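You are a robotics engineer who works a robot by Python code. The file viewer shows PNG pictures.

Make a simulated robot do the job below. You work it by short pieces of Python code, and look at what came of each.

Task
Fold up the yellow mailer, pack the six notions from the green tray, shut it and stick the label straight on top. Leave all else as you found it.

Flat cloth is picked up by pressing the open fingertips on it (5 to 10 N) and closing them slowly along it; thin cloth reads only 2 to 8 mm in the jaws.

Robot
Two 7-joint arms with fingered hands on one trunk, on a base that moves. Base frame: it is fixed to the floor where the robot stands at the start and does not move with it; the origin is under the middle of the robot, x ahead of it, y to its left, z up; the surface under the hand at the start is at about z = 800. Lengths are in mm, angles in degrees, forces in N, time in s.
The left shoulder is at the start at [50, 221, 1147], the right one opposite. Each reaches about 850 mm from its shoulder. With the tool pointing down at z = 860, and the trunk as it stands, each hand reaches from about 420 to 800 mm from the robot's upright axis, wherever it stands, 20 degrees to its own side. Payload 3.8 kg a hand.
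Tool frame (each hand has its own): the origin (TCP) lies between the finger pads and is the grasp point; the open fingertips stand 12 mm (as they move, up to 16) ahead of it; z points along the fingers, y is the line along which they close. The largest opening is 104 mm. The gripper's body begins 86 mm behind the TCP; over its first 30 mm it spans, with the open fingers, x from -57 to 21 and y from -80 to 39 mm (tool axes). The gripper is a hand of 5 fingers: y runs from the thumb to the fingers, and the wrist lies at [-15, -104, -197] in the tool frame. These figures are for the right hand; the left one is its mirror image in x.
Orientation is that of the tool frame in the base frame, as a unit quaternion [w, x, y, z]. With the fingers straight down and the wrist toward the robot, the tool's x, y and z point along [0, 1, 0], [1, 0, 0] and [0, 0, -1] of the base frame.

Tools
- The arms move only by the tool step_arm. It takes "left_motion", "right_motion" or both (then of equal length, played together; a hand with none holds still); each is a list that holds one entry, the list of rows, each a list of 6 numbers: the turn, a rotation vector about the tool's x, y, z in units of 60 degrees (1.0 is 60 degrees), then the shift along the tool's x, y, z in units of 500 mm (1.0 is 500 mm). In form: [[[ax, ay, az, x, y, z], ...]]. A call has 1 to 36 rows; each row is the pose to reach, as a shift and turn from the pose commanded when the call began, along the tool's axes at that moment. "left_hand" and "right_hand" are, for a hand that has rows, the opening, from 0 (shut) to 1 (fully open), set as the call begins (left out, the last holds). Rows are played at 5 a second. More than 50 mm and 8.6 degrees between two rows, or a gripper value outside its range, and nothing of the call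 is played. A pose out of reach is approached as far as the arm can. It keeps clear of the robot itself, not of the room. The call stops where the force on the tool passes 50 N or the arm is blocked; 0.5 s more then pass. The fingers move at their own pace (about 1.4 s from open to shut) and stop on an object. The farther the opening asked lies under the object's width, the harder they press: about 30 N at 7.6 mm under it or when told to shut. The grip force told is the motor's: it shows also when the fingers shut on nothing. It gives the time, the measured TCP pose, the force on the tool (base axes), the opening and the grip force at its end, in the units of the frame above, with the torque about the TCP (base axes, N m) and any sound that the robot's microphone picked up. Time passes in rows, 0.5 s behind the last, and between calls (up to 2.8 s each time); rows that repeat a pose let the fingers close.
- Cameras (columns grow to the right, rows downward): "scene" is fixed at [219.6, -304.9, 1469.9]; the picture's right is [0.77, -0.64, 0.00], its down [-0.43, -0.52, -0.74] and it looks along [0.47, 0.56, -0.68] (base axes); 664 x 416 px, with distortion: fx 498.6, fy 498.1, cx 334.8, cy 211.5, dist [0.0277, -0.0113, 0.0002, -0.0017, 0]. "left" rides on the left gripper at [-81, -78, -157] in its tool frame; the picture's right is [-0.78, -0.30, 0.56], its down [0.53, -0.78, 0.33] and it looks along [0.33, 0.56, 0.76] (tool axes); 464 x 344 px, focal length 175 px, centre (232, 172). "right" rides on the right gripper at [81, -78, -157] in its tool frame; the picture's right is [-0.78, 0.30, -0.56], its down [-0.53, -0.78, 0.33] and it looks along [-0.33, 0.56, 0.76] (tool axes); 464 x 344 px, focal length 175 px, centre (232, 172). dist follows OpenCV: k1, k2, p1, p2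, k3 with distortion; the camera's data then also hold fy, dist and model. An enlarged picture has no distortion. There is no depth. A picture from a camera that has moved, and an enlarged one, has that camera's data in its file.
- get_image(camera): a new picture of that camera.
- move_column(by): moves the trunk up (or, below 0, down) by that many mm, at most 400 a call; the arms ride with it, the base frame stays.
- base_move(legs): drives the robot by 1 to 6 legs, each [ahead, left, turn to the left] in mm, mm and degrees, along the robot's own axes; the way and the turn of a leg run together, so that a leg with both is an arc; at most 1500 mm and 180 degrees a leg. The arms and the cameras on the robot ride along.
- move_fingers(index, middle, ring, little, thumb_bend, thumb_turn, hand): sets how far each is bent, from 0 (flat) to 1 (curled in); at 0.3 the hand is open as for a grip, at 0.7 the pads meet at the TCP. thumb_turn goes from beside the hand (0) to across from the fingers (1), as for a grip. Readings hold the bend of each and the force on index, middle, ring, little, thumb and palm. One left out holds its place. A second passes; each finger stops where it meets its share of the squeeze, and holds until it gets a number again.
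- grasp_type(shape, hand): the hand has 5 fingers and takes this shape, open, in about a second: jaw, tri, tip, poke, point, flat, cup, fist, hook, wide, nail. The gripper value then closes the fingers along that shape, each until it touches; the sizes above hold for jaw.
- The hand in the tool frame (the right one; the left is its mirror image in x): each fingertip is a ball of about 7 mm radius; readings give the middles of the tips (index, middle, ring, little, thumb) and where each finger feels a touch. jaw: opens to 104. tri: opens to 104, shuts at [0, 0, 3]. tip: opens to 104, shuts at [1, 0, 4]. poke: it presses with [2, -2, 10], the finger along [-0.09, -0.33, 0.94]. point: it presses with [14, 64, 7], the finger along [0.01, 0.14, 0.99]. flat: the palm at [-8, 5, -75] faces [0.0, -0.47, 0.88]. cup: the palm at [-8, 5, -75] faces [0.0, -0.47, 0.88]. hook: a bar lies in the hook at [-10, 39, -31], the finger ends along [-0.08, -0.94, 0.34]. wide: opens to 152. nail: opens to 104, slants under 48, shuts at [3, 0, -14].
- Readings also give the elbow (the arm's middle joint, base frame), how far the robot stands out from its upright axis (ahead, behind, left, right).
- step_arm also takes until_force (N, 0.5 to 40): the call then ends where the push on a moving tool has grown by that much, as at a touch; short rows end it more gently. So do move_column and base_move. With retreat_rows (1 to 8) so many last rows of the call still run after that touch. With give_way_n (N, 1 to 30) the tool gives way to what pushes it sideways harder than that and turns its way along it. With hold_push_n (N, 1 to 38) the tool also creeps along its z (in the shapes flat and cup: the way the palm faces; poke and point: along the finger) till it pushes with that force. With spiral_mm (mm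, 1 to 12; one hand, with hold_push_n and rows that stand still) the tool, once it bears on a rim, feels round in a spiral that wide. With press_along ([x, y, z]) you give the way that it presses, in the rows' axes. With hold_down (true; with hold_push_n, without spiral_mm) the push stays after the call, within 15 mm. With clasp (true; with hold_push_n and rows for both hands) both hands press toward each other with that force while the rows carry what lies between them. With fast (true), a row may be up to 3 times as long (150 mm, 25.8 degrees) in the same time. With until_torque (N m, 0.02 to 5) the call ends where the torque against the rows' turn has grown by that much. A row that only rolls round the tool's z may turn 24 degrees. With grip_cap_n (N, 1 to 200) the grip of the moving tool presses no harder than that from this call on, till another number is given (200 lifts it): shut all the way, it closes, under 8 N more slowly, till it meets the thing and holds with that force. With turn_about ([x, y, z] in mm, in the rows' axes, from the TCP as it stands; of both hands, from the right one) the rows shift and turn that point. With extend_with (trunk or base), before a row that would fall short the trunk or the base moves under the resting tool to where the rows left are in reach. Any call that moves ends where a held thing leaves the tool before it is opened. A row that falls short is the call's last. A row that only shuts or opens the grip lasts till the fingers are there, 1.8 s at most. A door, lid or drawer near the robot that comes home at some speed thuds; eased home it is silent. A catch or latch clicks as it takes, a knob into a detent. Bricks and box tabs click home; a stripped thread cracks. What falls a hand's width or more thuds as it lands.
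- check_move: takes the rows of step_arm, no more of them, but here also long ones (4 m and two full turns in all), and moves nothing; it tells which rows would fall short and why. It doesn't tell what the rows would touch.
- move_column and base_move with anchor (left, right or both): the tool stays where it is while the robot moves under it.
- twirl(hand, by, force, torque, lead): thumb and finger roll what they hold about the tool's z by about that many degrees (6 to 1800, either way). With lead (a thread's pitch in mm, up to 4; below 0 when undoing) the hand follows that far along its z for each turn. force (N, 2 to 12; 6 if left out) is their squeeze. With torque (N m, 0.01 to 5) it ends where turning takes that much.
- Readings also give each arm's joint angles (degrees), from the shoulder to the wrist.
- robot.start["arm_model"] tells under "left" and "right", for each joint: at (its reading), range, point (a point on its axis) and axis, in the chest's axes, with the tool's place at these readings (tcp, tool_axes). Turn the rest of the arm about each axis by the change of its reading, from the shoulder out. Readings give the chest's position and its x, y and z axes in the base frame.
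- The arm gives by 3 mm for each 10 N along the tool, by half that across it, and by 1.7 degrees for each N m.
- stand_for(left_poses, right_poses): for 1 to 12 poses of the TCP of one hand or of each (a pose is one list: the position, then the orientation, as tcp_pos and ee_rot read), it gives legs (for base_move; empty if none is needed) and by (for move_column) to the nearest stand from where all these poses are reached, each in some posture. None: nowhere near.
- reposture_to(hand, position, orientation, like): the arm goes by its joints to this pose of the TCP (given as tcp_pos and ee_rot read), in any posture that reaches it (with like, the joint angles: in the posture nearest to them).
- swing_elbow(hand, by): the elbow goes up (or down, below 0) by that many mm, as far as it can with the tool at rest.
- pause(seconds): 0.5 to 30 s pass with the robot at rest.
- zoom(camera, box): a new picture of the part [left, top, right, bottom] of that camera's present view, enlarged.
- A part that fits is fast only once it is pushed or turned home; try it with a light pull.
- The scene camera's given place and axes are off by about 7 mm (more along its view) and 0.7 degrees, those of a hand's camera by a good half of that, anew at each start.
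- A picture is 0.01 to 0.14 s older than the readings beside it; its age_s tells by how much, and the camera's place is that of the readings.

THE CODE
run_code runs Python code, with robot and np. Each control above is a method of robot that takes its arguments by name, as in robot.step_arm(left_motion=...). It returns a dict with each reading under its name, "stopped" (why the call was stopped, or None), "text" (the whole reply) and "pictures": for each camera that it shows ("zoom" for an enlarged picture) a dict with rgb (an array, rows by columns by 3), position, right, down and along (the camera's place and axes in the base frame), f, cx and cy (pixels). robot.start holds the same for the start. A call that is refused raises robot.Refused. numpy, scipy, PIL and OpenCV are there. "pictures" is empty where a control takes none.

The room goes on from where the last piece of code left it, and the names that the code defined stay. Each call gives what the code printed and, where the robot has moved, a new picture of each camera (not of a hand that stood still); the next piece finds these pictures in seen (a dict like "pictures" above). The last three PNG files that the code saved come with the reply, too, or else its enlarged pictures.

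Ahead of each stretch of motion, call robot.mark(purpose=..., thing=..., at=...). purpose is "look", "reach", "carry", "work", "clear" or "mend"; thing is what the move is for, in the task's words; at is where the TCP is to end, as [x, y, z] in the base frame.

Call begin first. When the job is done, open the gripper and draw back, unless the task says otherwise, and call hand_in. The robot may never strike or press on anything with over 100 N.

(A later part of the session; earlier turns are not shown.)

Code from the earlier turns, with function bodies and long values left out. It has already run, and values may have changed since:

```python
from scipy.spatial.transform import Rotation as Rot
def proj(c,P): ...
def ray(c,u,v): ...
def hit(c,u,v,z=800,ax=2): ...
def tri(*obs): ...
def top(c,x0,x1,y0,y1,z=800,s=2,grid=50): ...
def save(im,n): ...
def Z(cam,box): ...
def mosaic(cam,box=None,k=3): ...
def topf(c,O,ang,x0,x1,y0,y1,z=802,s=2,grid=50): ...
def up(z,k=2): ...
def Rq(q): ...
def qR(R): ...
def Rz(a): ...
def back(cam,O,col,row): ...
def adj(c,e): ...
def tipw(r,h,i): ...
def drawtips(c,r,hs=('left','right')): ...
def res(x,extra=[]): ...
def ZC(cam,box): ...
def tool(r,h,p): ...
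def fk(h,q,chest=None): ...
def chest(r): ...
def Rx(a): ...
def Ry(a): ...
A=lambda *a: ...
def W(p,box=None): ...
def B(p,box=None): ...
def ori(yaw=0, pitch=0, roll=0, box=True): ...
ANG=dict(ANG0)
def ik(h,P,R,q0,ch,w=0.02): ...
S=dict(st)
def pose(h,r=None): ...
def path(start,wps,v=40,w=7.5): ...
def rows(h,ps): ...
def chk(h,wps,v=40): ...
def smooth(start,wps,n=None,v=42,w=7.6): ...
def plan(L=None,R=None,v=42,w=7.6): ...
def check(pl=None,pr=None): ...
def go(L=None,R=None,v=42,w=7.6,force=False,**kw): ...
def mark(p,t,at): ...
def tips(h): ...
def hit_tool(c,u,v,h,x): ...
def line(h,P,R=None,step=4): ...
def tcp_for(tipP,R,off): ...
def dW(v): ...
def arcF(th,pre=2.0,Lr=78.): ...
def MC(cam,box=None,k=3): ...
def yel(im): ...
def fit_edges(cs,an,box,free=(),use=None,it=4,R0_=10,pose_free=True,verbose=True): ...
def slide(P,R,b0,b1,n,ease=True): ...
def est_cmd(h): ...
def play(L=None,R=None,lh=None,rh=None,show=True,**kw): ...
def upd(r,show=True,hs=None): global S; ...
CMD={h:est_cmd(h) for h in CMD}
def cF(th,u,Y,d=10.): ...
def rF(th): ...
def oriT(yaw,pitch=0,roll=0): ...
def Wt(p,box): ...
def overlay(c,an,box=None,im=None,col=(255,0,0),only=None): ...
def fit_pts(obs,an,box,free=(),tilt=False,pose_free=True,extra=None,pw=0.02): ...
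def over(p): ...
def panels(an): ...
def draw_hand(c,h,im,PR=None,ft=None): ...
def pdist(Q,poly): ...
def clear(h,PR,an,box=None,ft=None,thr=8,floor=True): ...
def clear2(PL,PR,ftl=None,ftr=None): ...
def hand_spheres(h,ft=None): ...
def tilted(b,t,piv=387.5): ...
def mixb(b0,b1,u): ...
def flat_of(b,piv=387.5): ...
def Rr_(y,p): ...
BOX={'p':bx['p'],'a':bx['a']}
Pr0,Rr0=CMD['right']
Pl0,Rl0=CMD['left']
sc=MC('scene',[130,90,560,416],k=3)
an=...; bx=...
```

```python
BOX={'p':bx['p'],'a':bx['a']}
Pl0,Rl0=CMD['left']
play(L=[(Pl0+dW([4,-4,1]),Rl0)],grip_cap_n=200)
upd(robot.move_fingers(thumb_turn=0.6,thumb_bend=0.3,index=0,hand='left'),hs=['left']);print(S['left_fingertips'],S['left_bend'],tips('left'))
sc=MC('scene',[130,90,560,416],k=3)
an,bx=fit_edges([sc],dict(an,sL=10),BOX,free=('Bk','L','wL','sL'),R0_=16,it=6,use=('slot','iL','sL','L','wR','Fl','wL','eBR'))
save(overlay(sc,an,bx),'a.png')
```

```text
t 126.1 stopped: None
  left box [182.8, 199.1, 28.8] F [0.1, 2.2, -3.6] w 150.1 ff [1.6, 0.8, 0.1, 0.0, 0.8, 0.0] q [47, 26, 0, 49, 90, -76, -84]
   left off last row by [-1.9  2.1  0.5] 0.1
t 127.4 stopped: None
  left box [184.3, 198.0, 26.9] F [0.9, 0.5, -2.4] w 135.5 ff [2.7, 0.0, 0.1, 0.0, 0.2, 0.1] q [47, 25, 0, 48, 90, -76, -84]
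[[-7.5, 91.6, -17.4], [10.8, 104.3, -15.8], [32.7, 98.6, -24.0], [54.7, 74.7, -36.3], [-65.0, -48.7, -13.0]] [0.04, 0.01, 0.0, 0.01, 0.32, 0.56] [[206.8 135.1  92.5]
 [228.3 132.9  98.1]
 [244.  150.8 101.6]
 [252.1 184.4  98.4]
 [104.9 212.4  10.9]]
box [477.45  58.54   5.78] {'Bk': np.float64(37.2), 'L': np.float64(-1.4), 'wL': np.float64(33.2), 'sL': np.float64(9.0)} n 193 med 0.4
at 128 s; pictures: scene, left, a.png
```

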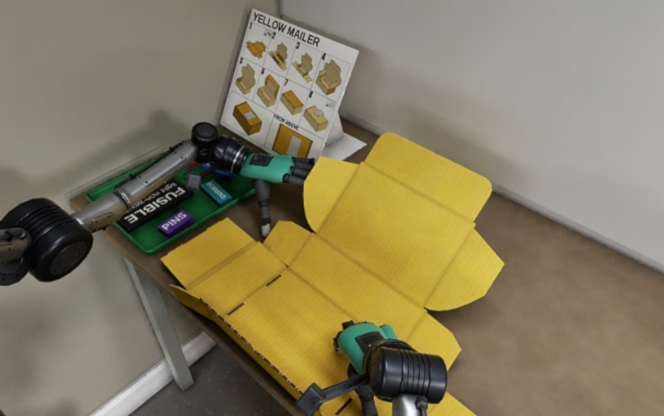

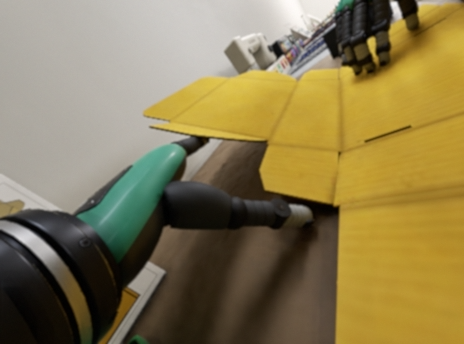

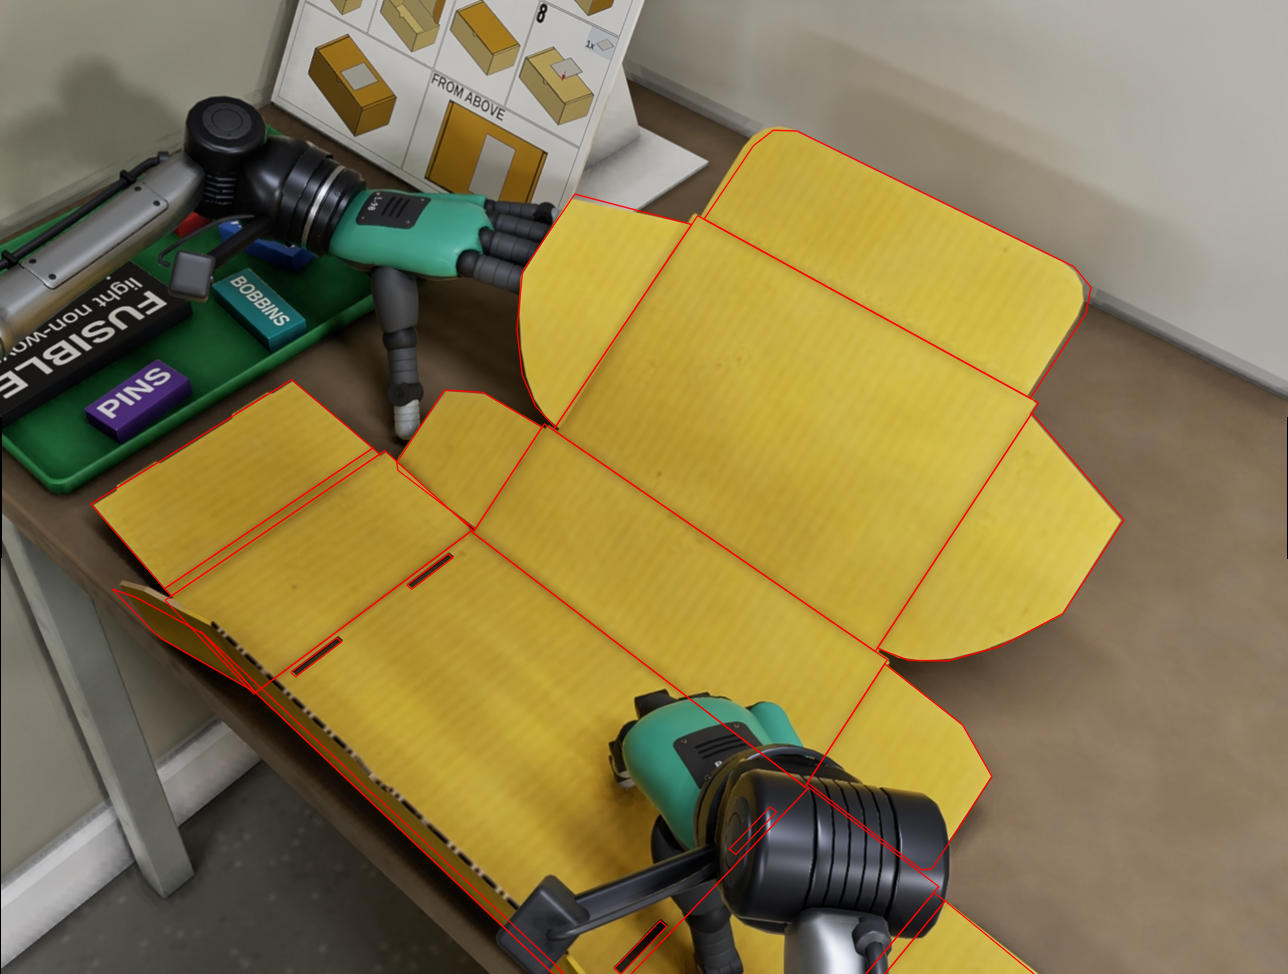

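```python
BOX={'p':bx['p'],'a':bx['a']};ANG.update(sL=9,wL=25,Bk=37)
IF=A(-9,92,-18)
def cB(th,u,Y,d=7.): t=np.radians(th);return A(79.7+u*np.cos(t)+d*np.sin(t),Y,u*np.sin(t)-d*np.cos(t))
def LB(th,u,Y,yaw,pitch=32,roll=0): R=ori(yaw,pitch,roll);return (tcp_for(W(cB(th,u,Y)),R,IF),R)
L=[LB(46,160,133,-70),LB(58,164,131,-74),LB(70,167,130,-79),LB(82,170,130,-84)]
for p,th in zip(L,(46,58,70,82)): print(th,clear('left',p,dict(ANG,Bk=th)),clear('right',pose('right'),dict(ANG,Bk=th+3),floor=False,thr=12))
mark('work','back wall of the mailer',L[-1][0])
go(L=L,v=20,show='both');print(tips('left'))
sc=MC('scene',[130,60,560,416],k=3)
an,bx=fit_edges([sc],dict(ANG,Bk=81,L=3,wL=20),BOX,free=('Bk','L','wL','sL'),R0_=12,it=6,use=('slot','iL','sL','L','wR','Fl','wL','eBR','eBL'))
save(overlay(sc,an,bx),'a.png')
```

```text
46 {'f0-wL': 5} {'f0-base': 1, 'f1-base': -1, 'f2-base': 4, 'th-sR': -1}
58 {'f0-L': 6, 'f0-wL': 4} {'f0-base': 1, 'f1-base': -1, 'f2-base': 4, 'th-sR': -1}
70 {'f0-L': 5, 'f0-wL': 3} {'f0-base': 1, 'f1-base': -1, 'f2-base': 4, 'th-sR': -1}
82 {'f0-L': 5, 'f0-wL': 3} {'f0-base': 1, 'f1-base': -1, 'f2-base': 4, 'th-sR': -1}
t 129.5 stopped: None
  left box [112.4, 196.7, 98.3] F [0.9, -1.1, -1.7] w 136.6 ff [1.2, 0.0, 0.0, 0.1, 0.1, 0.0] q [47, 30, -1, 61, 94, -96, -79]
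  right box [-6.7, -111.7, 11.9] F [0.5, -5.1, 29.1] w 91.2 ff [0.0, 18.3, 0.1, 0.1, 10.3, 0.0] q [42, 36, -45, 104, 63, -66, -24]
   left off last row by [ 0.2 -2.  -4.5] 0.4
[[104.2 126.8 168.2]
 [131.6 118.  166.7]
 [152.3 129.5 170.8]
 [171.3 158.5 168.8]
 [ 42.6 237.6  83.4]]
box [478.47  59.11   6.08] {'Bk': np.float64(73.9), 'L': np.float64(15.5), 'wL': np.float64(20.5), 'sL': np.float64(8.6)} n 143 med 0.41
at 130 s; pictures: scene, left, a.png
```

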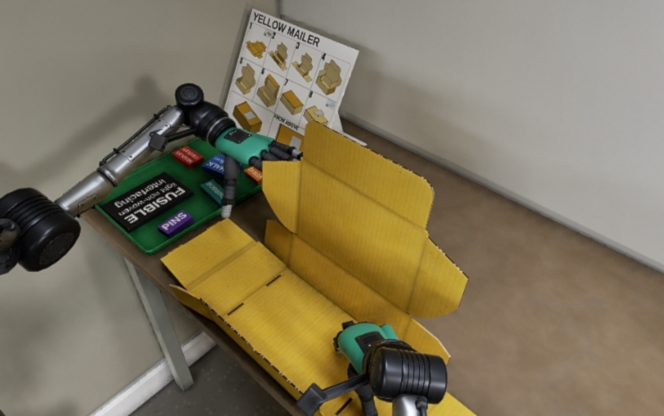

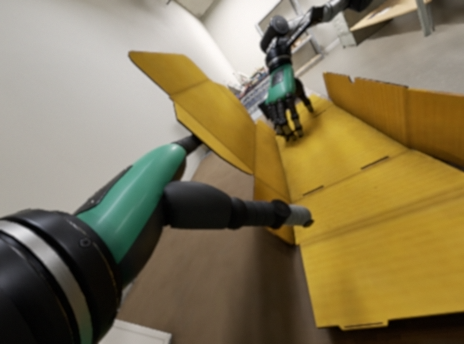

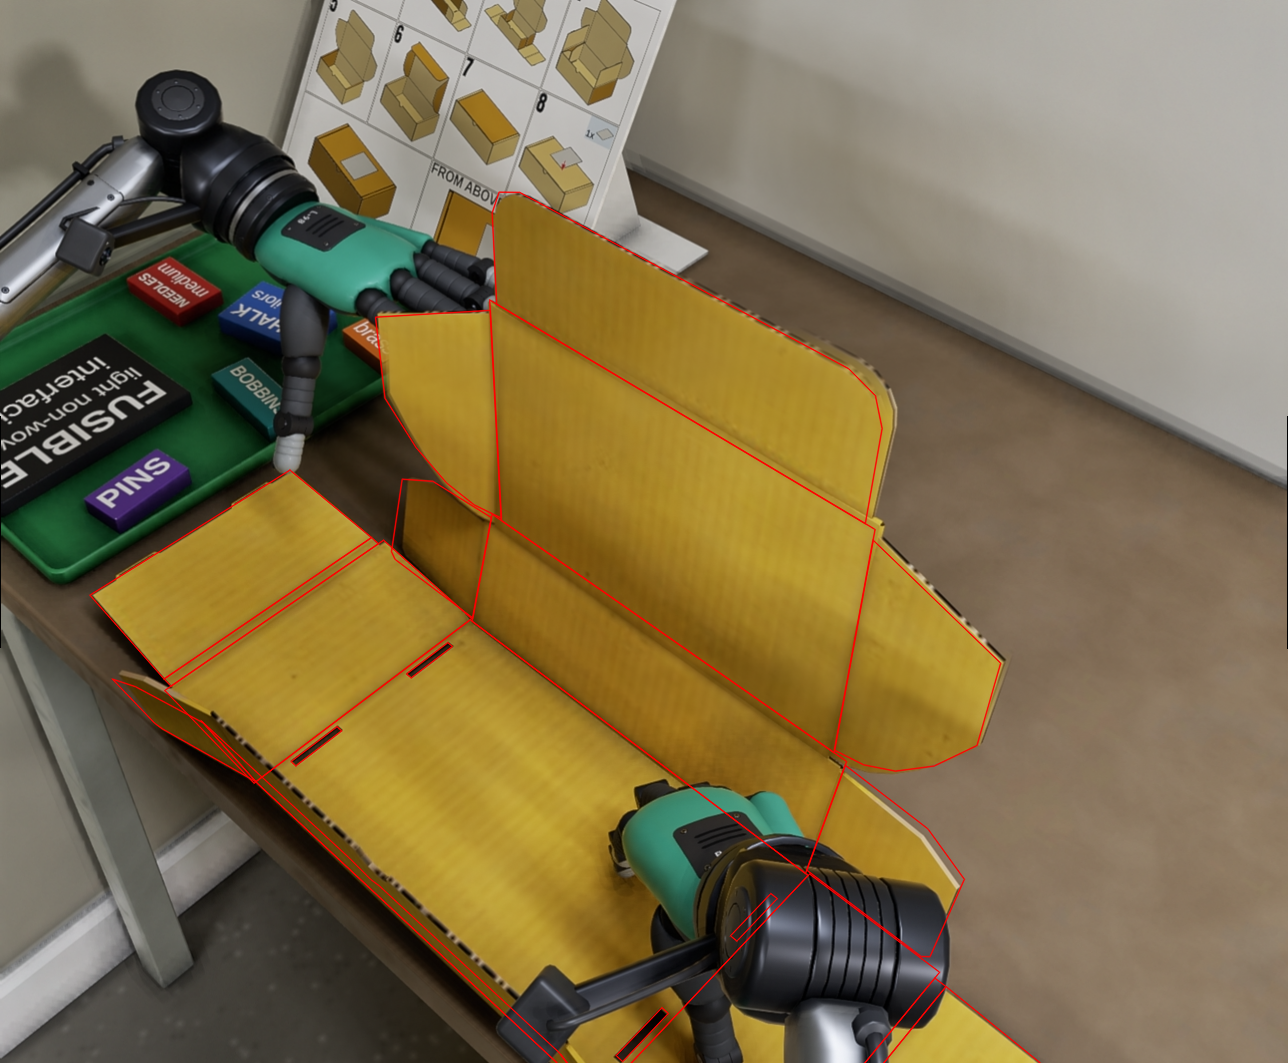

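```python
BOX={'p':A(477.6,58.6,801.7),'a':5.9};ANG.update(Bk=76,L=12,wL=20)
Pr0,Rr0=CMD['right'];z0=B(Pr0)[2];Rrel=ori(62,0).T@Rr0;print(np.round(np.degrees(Rot.from_matrix(Rrel).as_rotvec()),1),z0)
def HRp(X,Y,yaw): return (W([X,Y,z0]),ori(yaw,0)@Rrel)
ps=smooth(CMD['right'],[HRp(-24,-160,59),HRp(-20,-192,50)],v=16)
mark('work','yellow mailer',HRp(0,-250,25)[0])
play(R=ps,hold_push_n=26,hold_down=True,show='both')
sc=MC('scene',[130,60,560,416],k=3)
an,bx=fit_edges([sc],ANG,BOX,free=('Bk','L','wL','sL'),R0_=10,it=5,use=('slot','iL','sL','L','wR','Fl','wL','eBR','eBL'))
save(overlay(sc,an,bx),'a.png')
```

```text
[-0.5 -0.8  0.7] 2.364994203917149
t 131.4 stopped: None
  left box [111.8, 199.9, 98.1] F [1.3, 1.7, 0.6] w 144.7 ff [1.3, 0.0, 0.0, 0.0, 0.0, 0.0] q [47, 30, -1, 60, 94, -96, -79]
  right box [-22.0, -186.3, 11.8] F [-2.3, 9.0, 25.4] w 89.4 ff [0.0, 13.2, 0.0, 0.0, 12.0, 0.1] q [35, 47, -38, 111, 63, -63, -16]
   right off last row by [-1.5  4.3  1.8] 0.6
box [475.8   45.12   5.58] {'Bk': np.float64(79.7), 'L': np.float64(6.5), 'wL': np.float64(17.3), 'sL': np.float64(9.0)} n 35 med 0.21
at 132 s; pictures: scene, right, left, a.png
```

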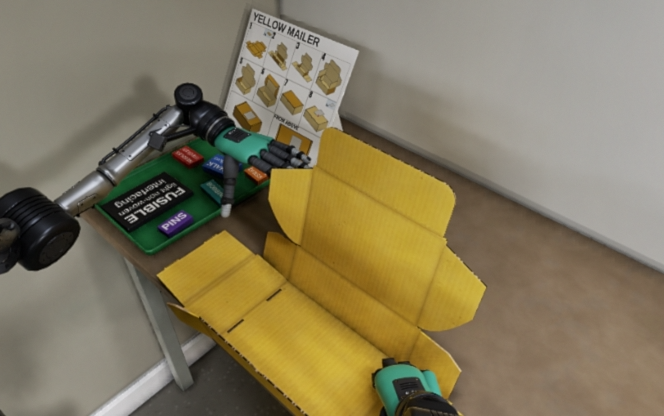

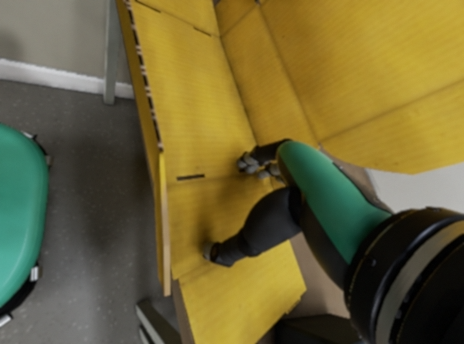

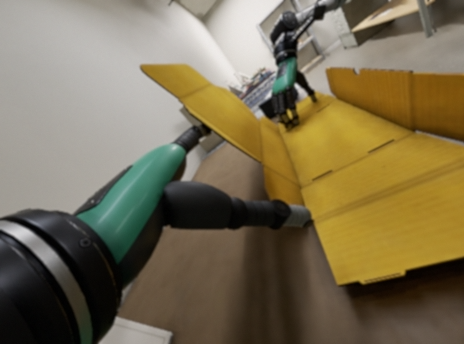

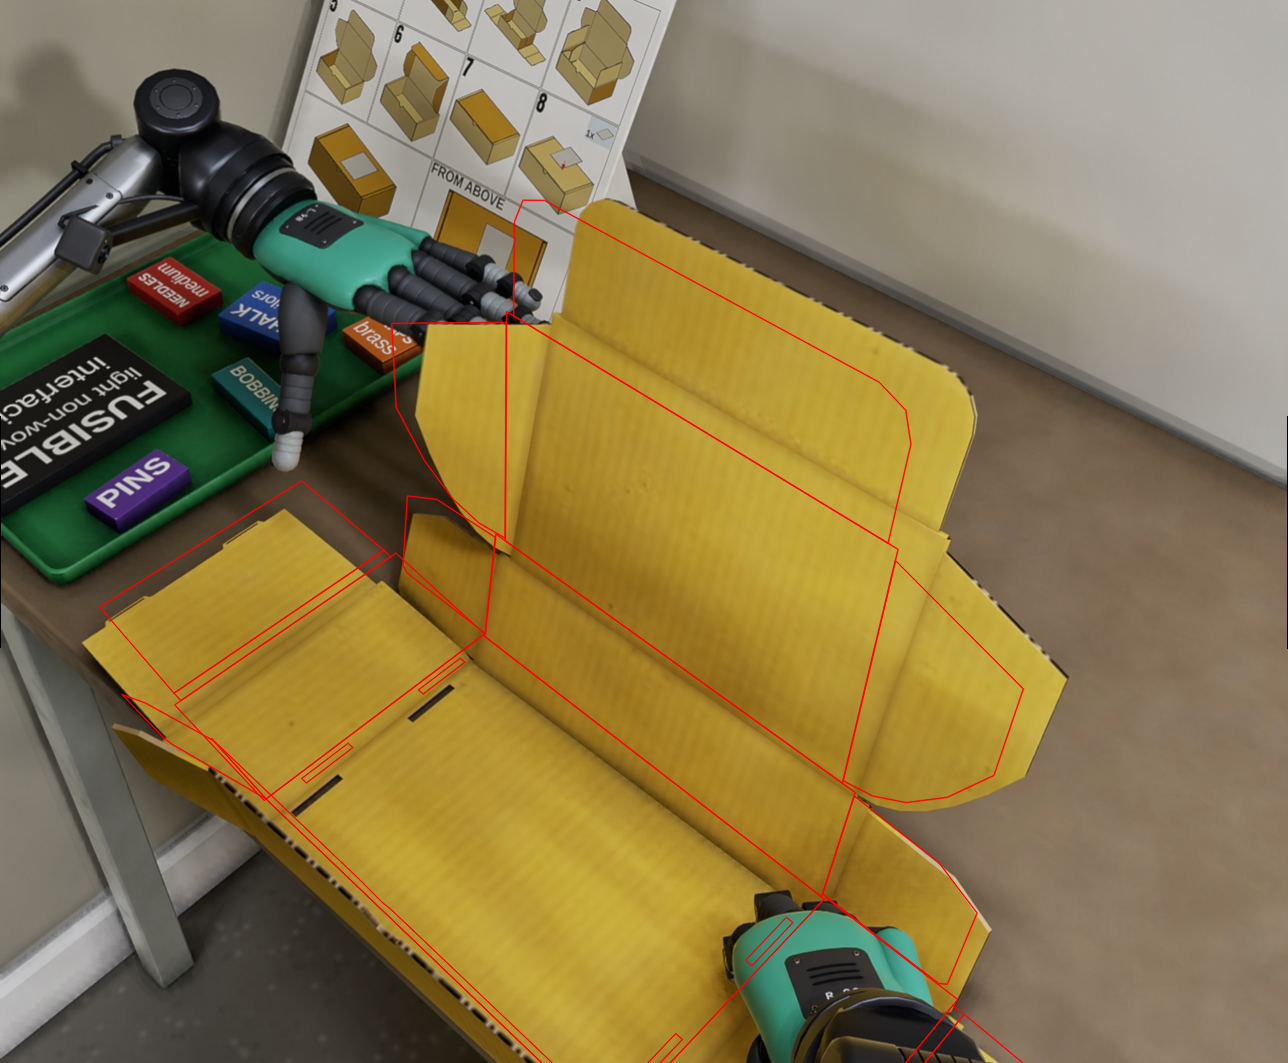

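```python
ob=[(sc,*t) for t in[('iL',1,285,509),('iL',2,83,643),('sL',1,383,582),('base',0,471,659),('L',1,553,313),('L',2,948,538),('wR',5,1067,678),('wR',4,1026,777),('wL',5,424,324),('wL',4,416,416),('eBL',3,413,514),('eBR',3,991,930),('Bk',1,510,555),('slotL-1',1,296,814),('slotL1',1,453,688),('F',1,209,768)]]
an,bx=fit_pts(ob,ANG,BOX,free=('Bk','L','wL','sL','eBL','F'))
cr=MC('right',[100,0,400,344],k=2)
an,bx=fit_edges([sc,cr],an,bx,free=('Bk','L','wL','sL'),R0_=4,use=('slot','iL','sL','L','wR','Fl','wL','eBR','eBL','iR'))
BOX={'p':bx['p'],'a':bx['a']};ANG.update(an)
save(overlay(sc,an,bx),'a.png');save(overlay(cr,an,bx),'b.png')
print(tips('left'),tips('right'));print([ (Y,over([-80,Y,0])) for Y in(290,128,0,-128,-290)],np.round(W([74,-294,0])),np.round(W([-74,-294,0])))
```

```text
[461.6  32.3 801.7   6.5   0.   -0. ] {'Bk': 68.0, 'L': 8.9, 'wL': 21.0, 'sL': 7.1, 'eBL': -2.2, 'F': 79.3} res [0.9 0.5 1.3 1.  0.9 0.8 0.9 0.6 0.8 0.6 1.  0.9 4.4 1.3 0.8 1.7]
box [460.84  31.76   6.8 ] {'Bk': np.float64(70.5), 'L': np.float64(5.6), 'wL': np.float64(17.3), 'sL': np.float64(8.5)} n 173 med 0.41
[[130.2 152.9 178.3]
 [153.3 145.  168.3]
 [173.9 155.1 170.6]
 [193.3 183.8 168.5]
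 [ 65.6 264.6  83.3]] [[  27.6 -113.3    9.8]
 [  40.4 -122.     8.6]
 [  54.9 -135.1   12.5]
 [  63.5 -146.5   32.7]
 [ -44.1 -198.     9.1]]
[(290, np.float64(7.8)), (128, np.float64(7.6)), (0, np.float64(7.4)), (-128, np.float64(7.3)), (-290, np.float64(7.1))] [ 569. -251.  802.] [ 422. -269.  802.]
at 134 s; pictures: a.png, b.png
```

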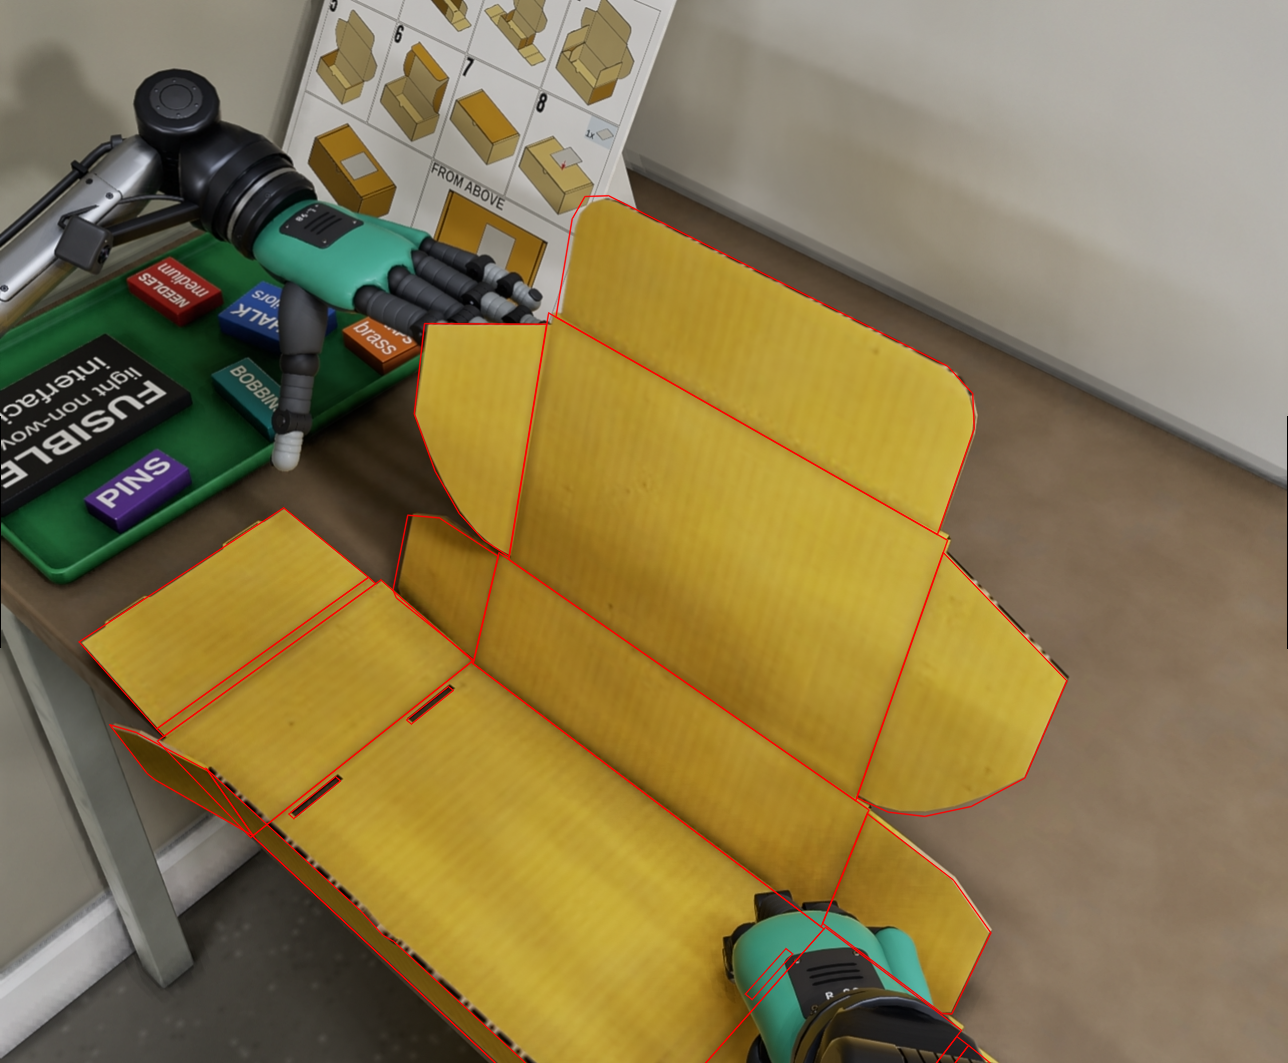

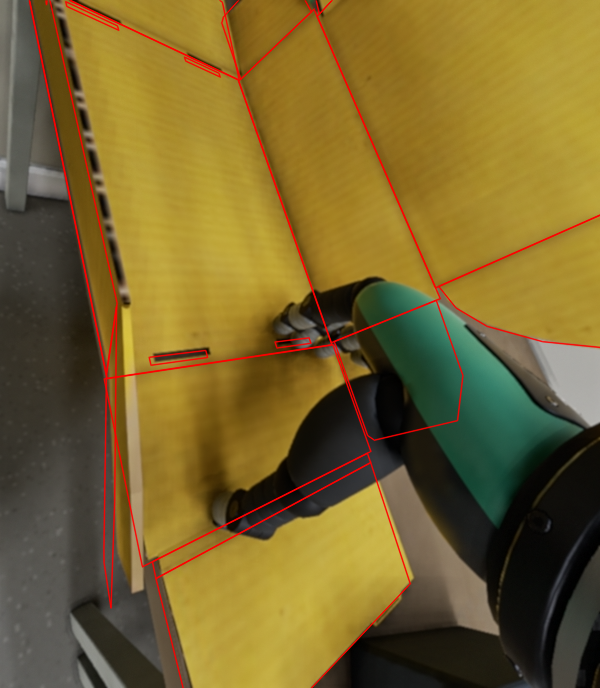

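```python
Pr0,Rr0=est_cmd('right');CMD['right']=(Pr0,Rr0)
ps=smooth(CMD['right'],[(Pr0+dW([20,46,0]),Rr0)],v=9)
mark('mend','yellow mailer',ps[-1][0])
play(R=ps,hold_push_n=20,hold_down=True,show='both')
sc=MC('scene',[130,60,560,416],k=3)
g={'p':W([15,36,0]),'a':6.8}
save(overlay(sc,dict(ANG,Bk=76),g),'a.png')
```

```text
t 135.7 stopped: None
  left box [135.4, 219.5, 98.9] F [0.1, -0.1, -0.2] w 143.4 ff [1.0, 0.0, 0.1, 0.1, 0.0, 0.0] q [47, 30, -1, 61, 94, -96, -79]
  right box [14.4, -123.8, 8.3] F [-1.9, -4.0, 17.9] w 93.6 ff [8.6, 0.0, 0.0, 0.0, 8.5, 0.1] q [39, 39, -42, 107, 57, -66, -13]
   right off last row by [-0.6 -6.6 -1.2] 0.3
at 136 s; pictures: scene, right, a.png
```

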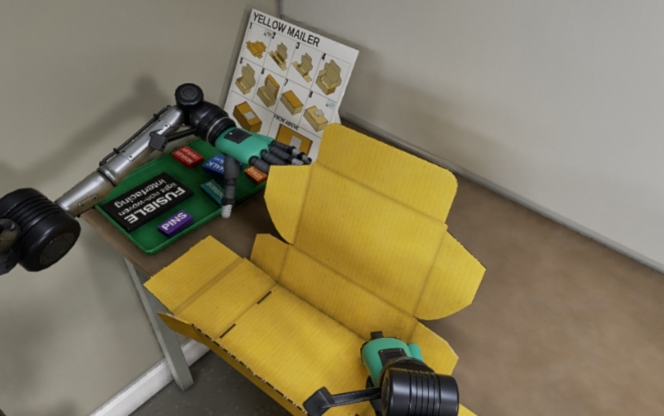

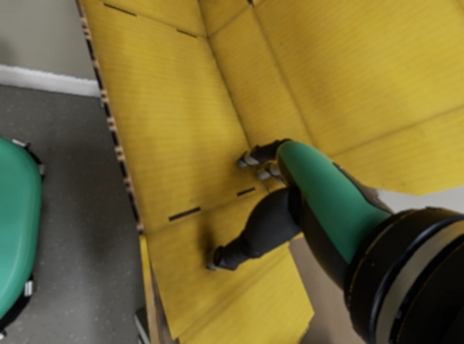

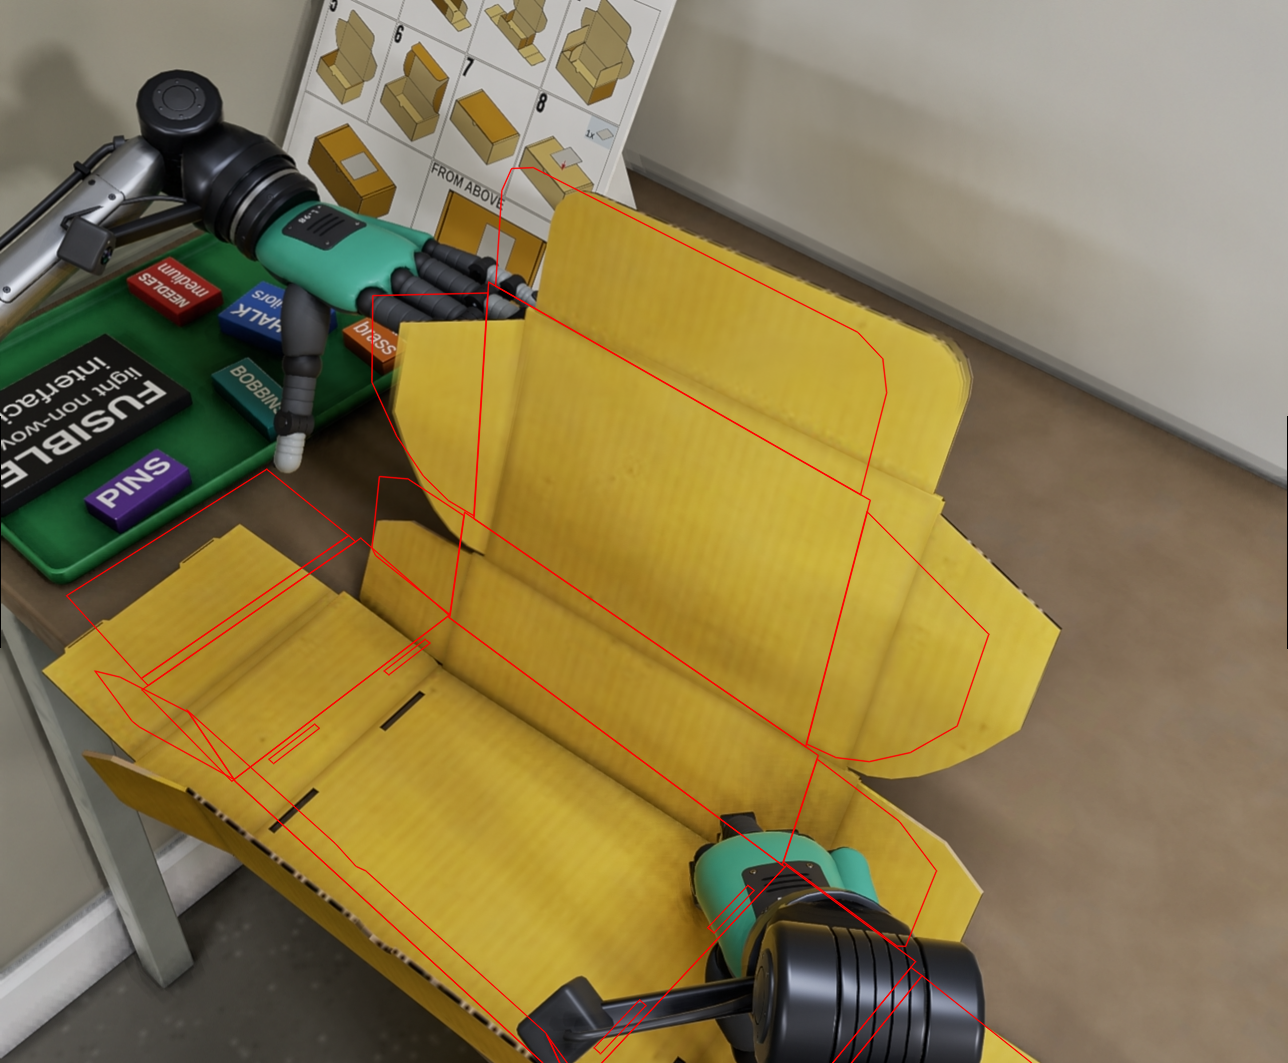

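```python
sc=MC('scene',[130,60,560,416],k=3)
ob=[(sc,*t) for t in[('iL',1,239,524),('iL',2,43,670),('sL',1,343,592),('base',0,441,665),('L',1,527,305),('L',2,943,498),('wR',5,1060,629),('wR',4,1020,730),('wL',5,400,322),('wL',4,394,413),('eBL',3,377,520),('eBR',3,983,891),('Bk',1,484,554),('slotL-1',1,271,829),('slotL1',1,423,694),('F',1,187,790)]]
an,bx=fit_pts(ob,ANG,BOX,free=('Bk','L','wL','sL','eBL','F'))
cr=MC('right',[100,0,400,344],k=2)
an,bx=fit_edges([sc,cr],an,bx,free=('Bk','L','wL','sL'),R0_=4,use=('slot','iL','sL','L','wR','Fl','wL','eBR','eBL','iR'))
BOX={'p':bx['p'],'a':bx['a']};ANG.update(an)
save(overlay(sc,an,bx),'a.png');save(overlay(cr,an,bx),'b.png')
print(tips('left'),tips('right'));print([ (Y,float(over([-80,Y,0]))) for Y in(290,128,0,-128,-290)],np.round(W([74,-294,0])),np.round(W([-74,-294,0])),S['right_bend'])
```

```text
[456.6  36.5 801.7  11.3   0.   -0. ] {'Bk': 61.1, 'L': 12.1, 'wL': 19.4, 'sL': 7.7, 'eBL': -0.4, 'F': 78.9} res [0.3 1.4 1.4 0.4 2.9 2.3 0.7 0.3 2.  1.1 0.4 1.8 4.2 2.6 1.1 1.1]
box [455.88  36.76  11.34] {'Bk': np.float64(63.1), 'L': np.float64(10.9), 'wL': np.float64(17.5), 'sL': np.float64(8.1)} n 135 med 0.55
[[149.1 133.5 174.3]
 [168.3 123.1 169. ]
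 [189.7 131.5 171.3]
 [211.4 158.6 169.2]
 [ 90.6 249.6  84.1]] [[  47.3  -85.1    6. ]
 [  69.4  -85.1    8.2]
 [  70.4 -109.5    8.4]
 [  78.2 -121.4   28.7]
 [ -34.3 -172.1    6.6]]
[(290, 34.8), (128, 21.8), (0, 11.5), (-128, 1.2), (-290, -11.8)] [ 586. -237.  802.] [ 441. -266.  802.] [0.31, 0.2, 0.3, 0.31, 0.38, 0.99]
at 140 s; pictures: a.png, b.png
```

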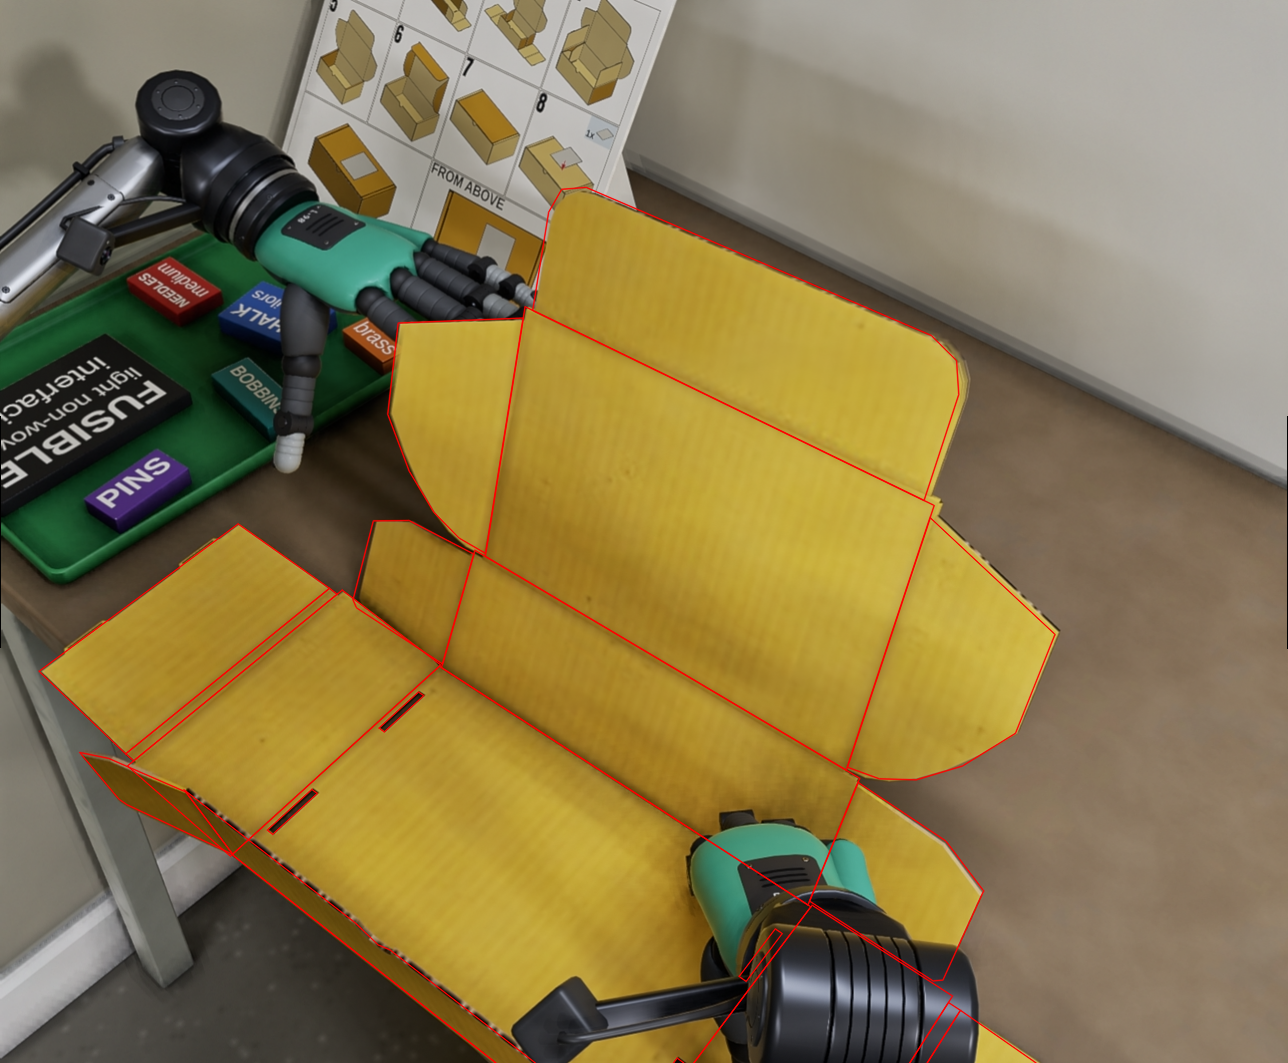

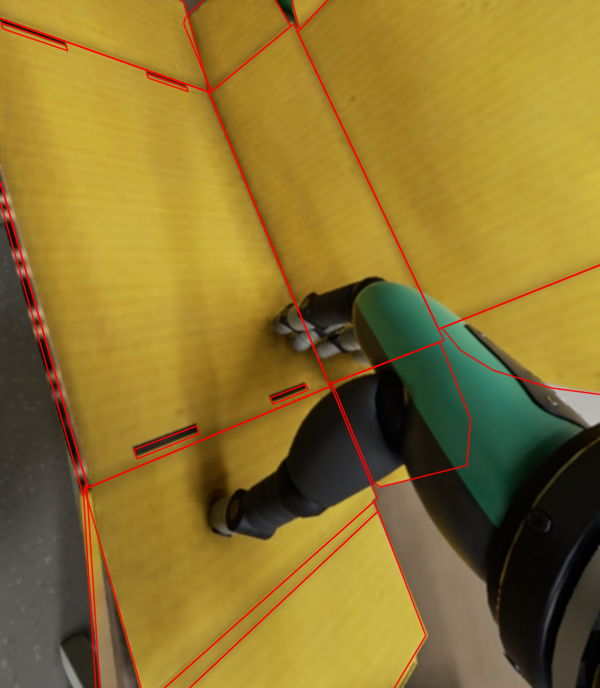

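```python
CMD['left']=pose('left')
L=[LB(52,178,132,-82,30),LB(36,168,130,-80,26)]
for p,th in zip(L,(52,36)): print(th,clear('left',p,dict(ANG,Bk=th,L=3)))
mark('mend','back wall of the mailer',L[-1][0])
go(L=L,v=24,show='both')
Pr0,Rr0=est_cmd('right');CMD['right']=(Pr0,Rr0)
HR=(W([0,-246,19]),ori(24,1.0))
mark('reach','yellow mailer',HR[0])
go(R=[(Pr0+dW([-3,-4,30]),Rr0),(HR[0]+A(0,0,16),HR[1]),HR],rh=1,show='both')
sc=MC('scene',[130,60,560,416],k=3)
an,bx=fit_edges([sc],dict(ANG,Bk=36,L=3,wL=14),BOX,free=('Bk','L','wL','sL'),R0_=10,it=5,use=('slot','iL','sL','L','wR','Fl','wL','eBR','eBL'))
save(overlay(sc,an,bx),'a.png');print(tips('left'),tips('right'))
```

```text
52 {'f0-L': 6, 'f0-wL': 1}
36 {'f0-L': 2, 'f0-wL': -6}
t 141.1 stopped: None
  left box [215.2, 204.6, 39.4] F [0.6, 0.4, -0.6] w 140.3 ff [0.6, 0.0, 0.0, 0.0, 0.0, 0.0] q [57, 27, -6, 40, 85, -86, -88]
  right box [9.5, -126.2, 11.3] F [0.8, 1.2, 20.0] w 91.8 ff [0.0, 14.7, 0.0, 0.0, 5.1, 0.0] q [39, 40, -42, 107, 57, -65, -13]
   left off last row by [-0.4 -0.6  2.8] 0.3
t 142.8 stopped: None
  left box [217.8, 204.3, 37.3] F [0.7, -0.5, -0.7] w 143.8 ff [0.5, 0.0, 0.0, 0.0, 0.0, 0.0] q [57, 27, -6, 40, 85, -86, -88]
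  right box [-3.4, -249.6, 14.0] F [-0.5, 0.4, -1.3] w 95.4 ff [0.1, 0.0, 0.1, 0.0, 0.0, 0.0] q [30, 54, -30, 110, 58, -61, -1]
   right off last row by [-3.4 -3.6 -5. ] 1.0
box [451.21  32.95  12.5 ] {'Bk': np.float64(35.4), 'L': np.float64(3.2), 'wL': np.float64(28.9), 'sL': np.float64(8.6)} n 136 med 0.45
[[219.2 124.9 109.1]
 [243.6 121.6  99.1]
 [263.5 133.  102.1]
 [280.6 163.2 102.6]
 [145.3 242.   27.8]] [[  48.7 -220.4   11.6]
 [  55.3 -234.5    9.8]
 [  61.8 -249.5   13.6]
 [  66.  -265.7   33.4]
 [ -57.1 -273.8   13.9]]
at 143 s; pictures: scene, right, left, a.png
```

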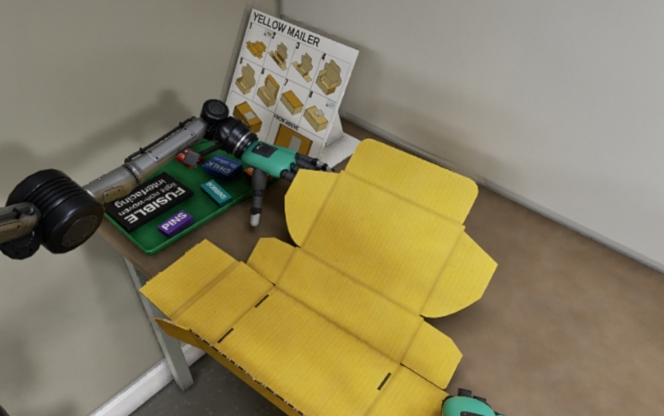

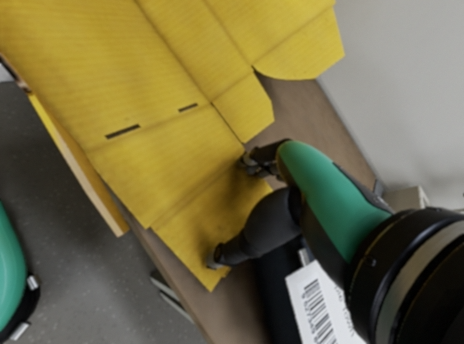

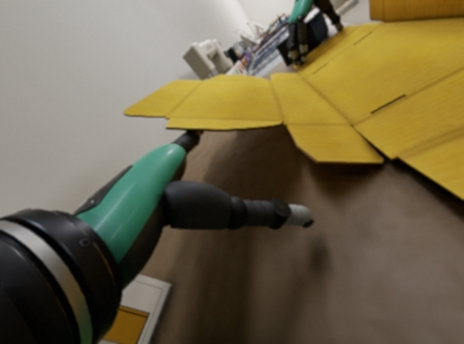

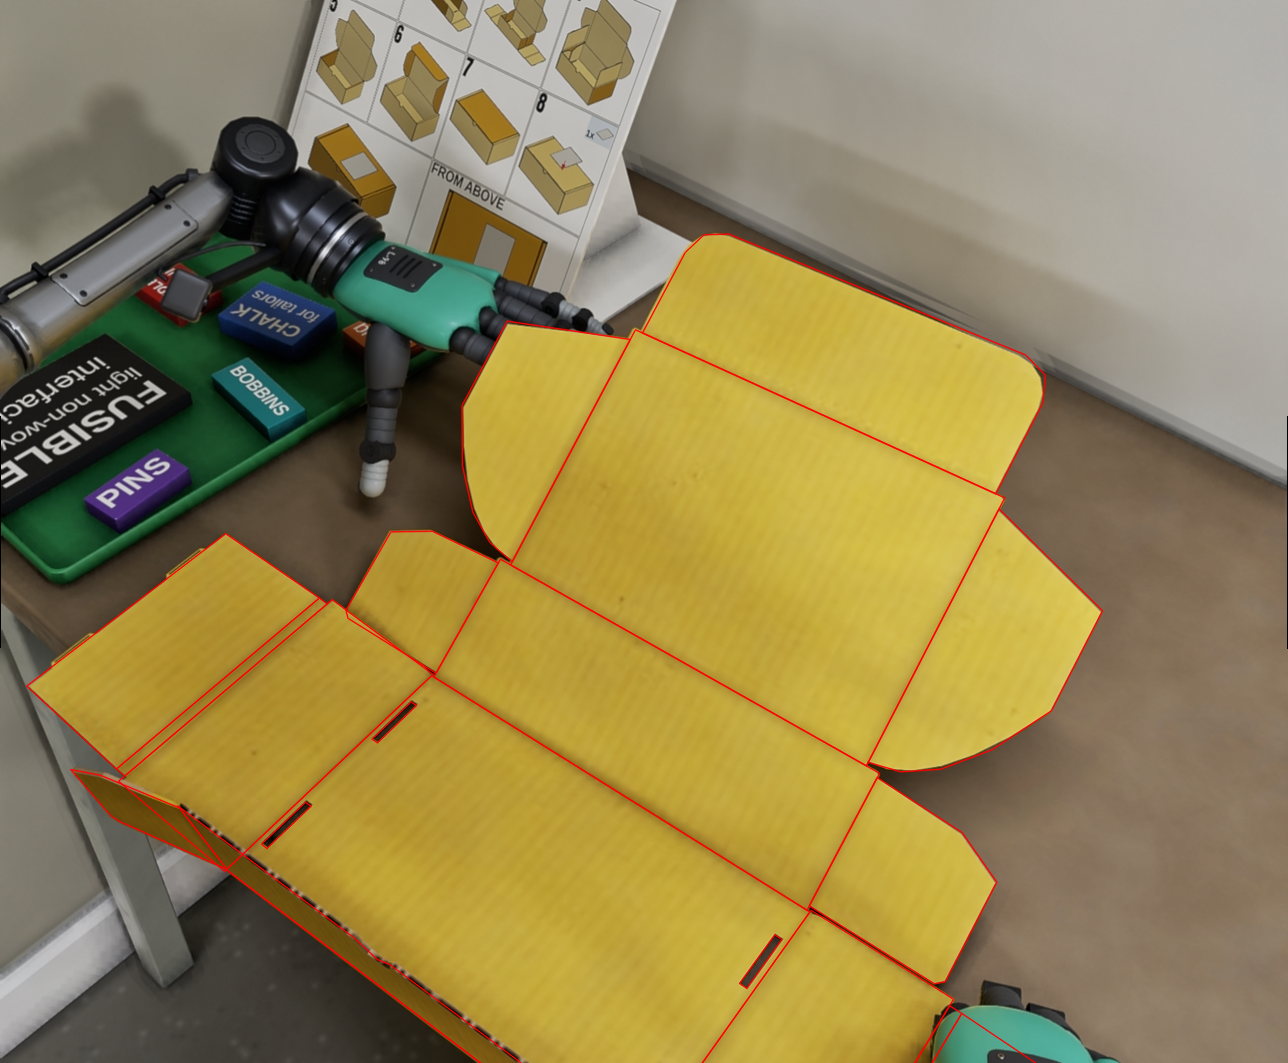

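```python
BOX={'p':bx['p'],'a':bx['a']};ANG.update(an)
CMD['right']=pose('right');Pr0,Rr0=CMD['right']
tgt=(W([-1,-246,13]),ori(24,0.8))
mark('work','yellow mailer',tgt[0])
play(R=path(CMD['right'],[tgt],v=4)+[tgt]*4,hold_push_n=34,hold_down=True);print(tips('right'))
CMD['left']=pose('left')
L=[LB(52,172,126,-83,28),LB(72,174,124,-88,26),LB(92,172,122,-90,22),LB(110,160,120,-90,17)]
for p,th in zip(L,(52,72,92,110)): print(th,clear('left',p,dict(ANG,Bk=th-5,L=10,wL=18)),clear('right',pose('right'),dict(ANG,Bk=th-5,L=10),floor=False,thr=12))
mark('work','back wall of the mailer',L[-1][0])
go(L=L,v=28,show='both');print(tips('left'))
sc=MC('scene',[130,60,560,416],k=3)
an,bx=fit_edges([sc],dict(ANG,Bk=103,L=14,wL=18),BOX,free=('Bk','L','wL','sL'),R0_=12,it=6,use=('slot','iL','sL','L','wR','Fl','wL','eBR','eBL'))
save(overlay(sc,an,bx),'a.png')
```

```text
t 144.5 stopped: None
  right box [0.3, -242.9, 11.6] F [-6.4, -3.9, 34.7] w 93.6 ff [0.0, 17.9, 0.0, 0.0, 16.9, 0.1] q [28, 53, -30, 110, 57, -58, -2]
   right off last row by [  2.5   3.7 -11.8] 1.8
[[  52.8 -214.3   11.3]
 [  57.  -229.2    9.9]
 [  65.5 -243.6   13.9]
 [  68.6 -259.9   33.9]
 [ -54.7 -267.9    7.7]]
52 {'f0-L': -2, 'f0-wL': -9} {'f0-sR': 4, 'f0-tR': 2, 'f1-tR': 9, 'f0-iR': 2, 'f1-iR': 0, 'f2-iR': 4, 'th-iR': -2}
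72 {'f0-L': -6, 'f0-wL': -8} {'f0-sR': 4, 'f0-tR': 2, 'f1-tR': 9, 'f0-iR': 2, 'f1-iR': 0, 'f2-iR': 4, 'th-iR': -2}
92 {'f0-L': -7, 'f0-wL': -7} {'f0-sR': 4, 'f0-tR': 2, 'f1-tR': 9, 'f0-iR': 2, 'f1-iR': 0, 'f2-iR': 4, 'th-iR': -2}
110 {'f0-L': -4, 'f0-wL': -3} {'f0-sR': 4, 'f0-tR': 2, 'f1-tR': 9, 'f0-iR': 2, 'f1-iR': 0, 'f2-iR': 4, 'th-iR': -2}
t 147.7 stopped: None
  left box [45.3, 202.2, 105.6] F [1.2, -1.0, 0.8] w 142.4 ff [1.3, 0.1, 0.0, 0.0, 0.0, 0.0] q [22, 39, 4, 104, 92, -92, -57]
  right box [2.2, -243.6, 9.7] F [-0.7, -1.1, 34.0] w 94.9 ff [0.1, 15.7, 0.1, 0.0, 18.0, 0.0] q [29, 53, -31, 110, 57, -58, -3]
   left off last row by [ 4.6 -0.4 -3.2] 0.2
[[ 29.1 114.8 164.5]
 [ 57.  107.7 153.1]
 [ 78.5 115.1 157.4]
 [100.4 141.7 162.1]
 [-19.9 252.3 103.8]]
box [444.33  30.1   12.59] {'Bk': np.float64(104.6), 'L': np.float64(6.4), 'wL': np.float64(15.5), 'sL': np.float64(5.2)} n 177 med 0.38
at 148 s; pictures: scene, right, left, a.png
```

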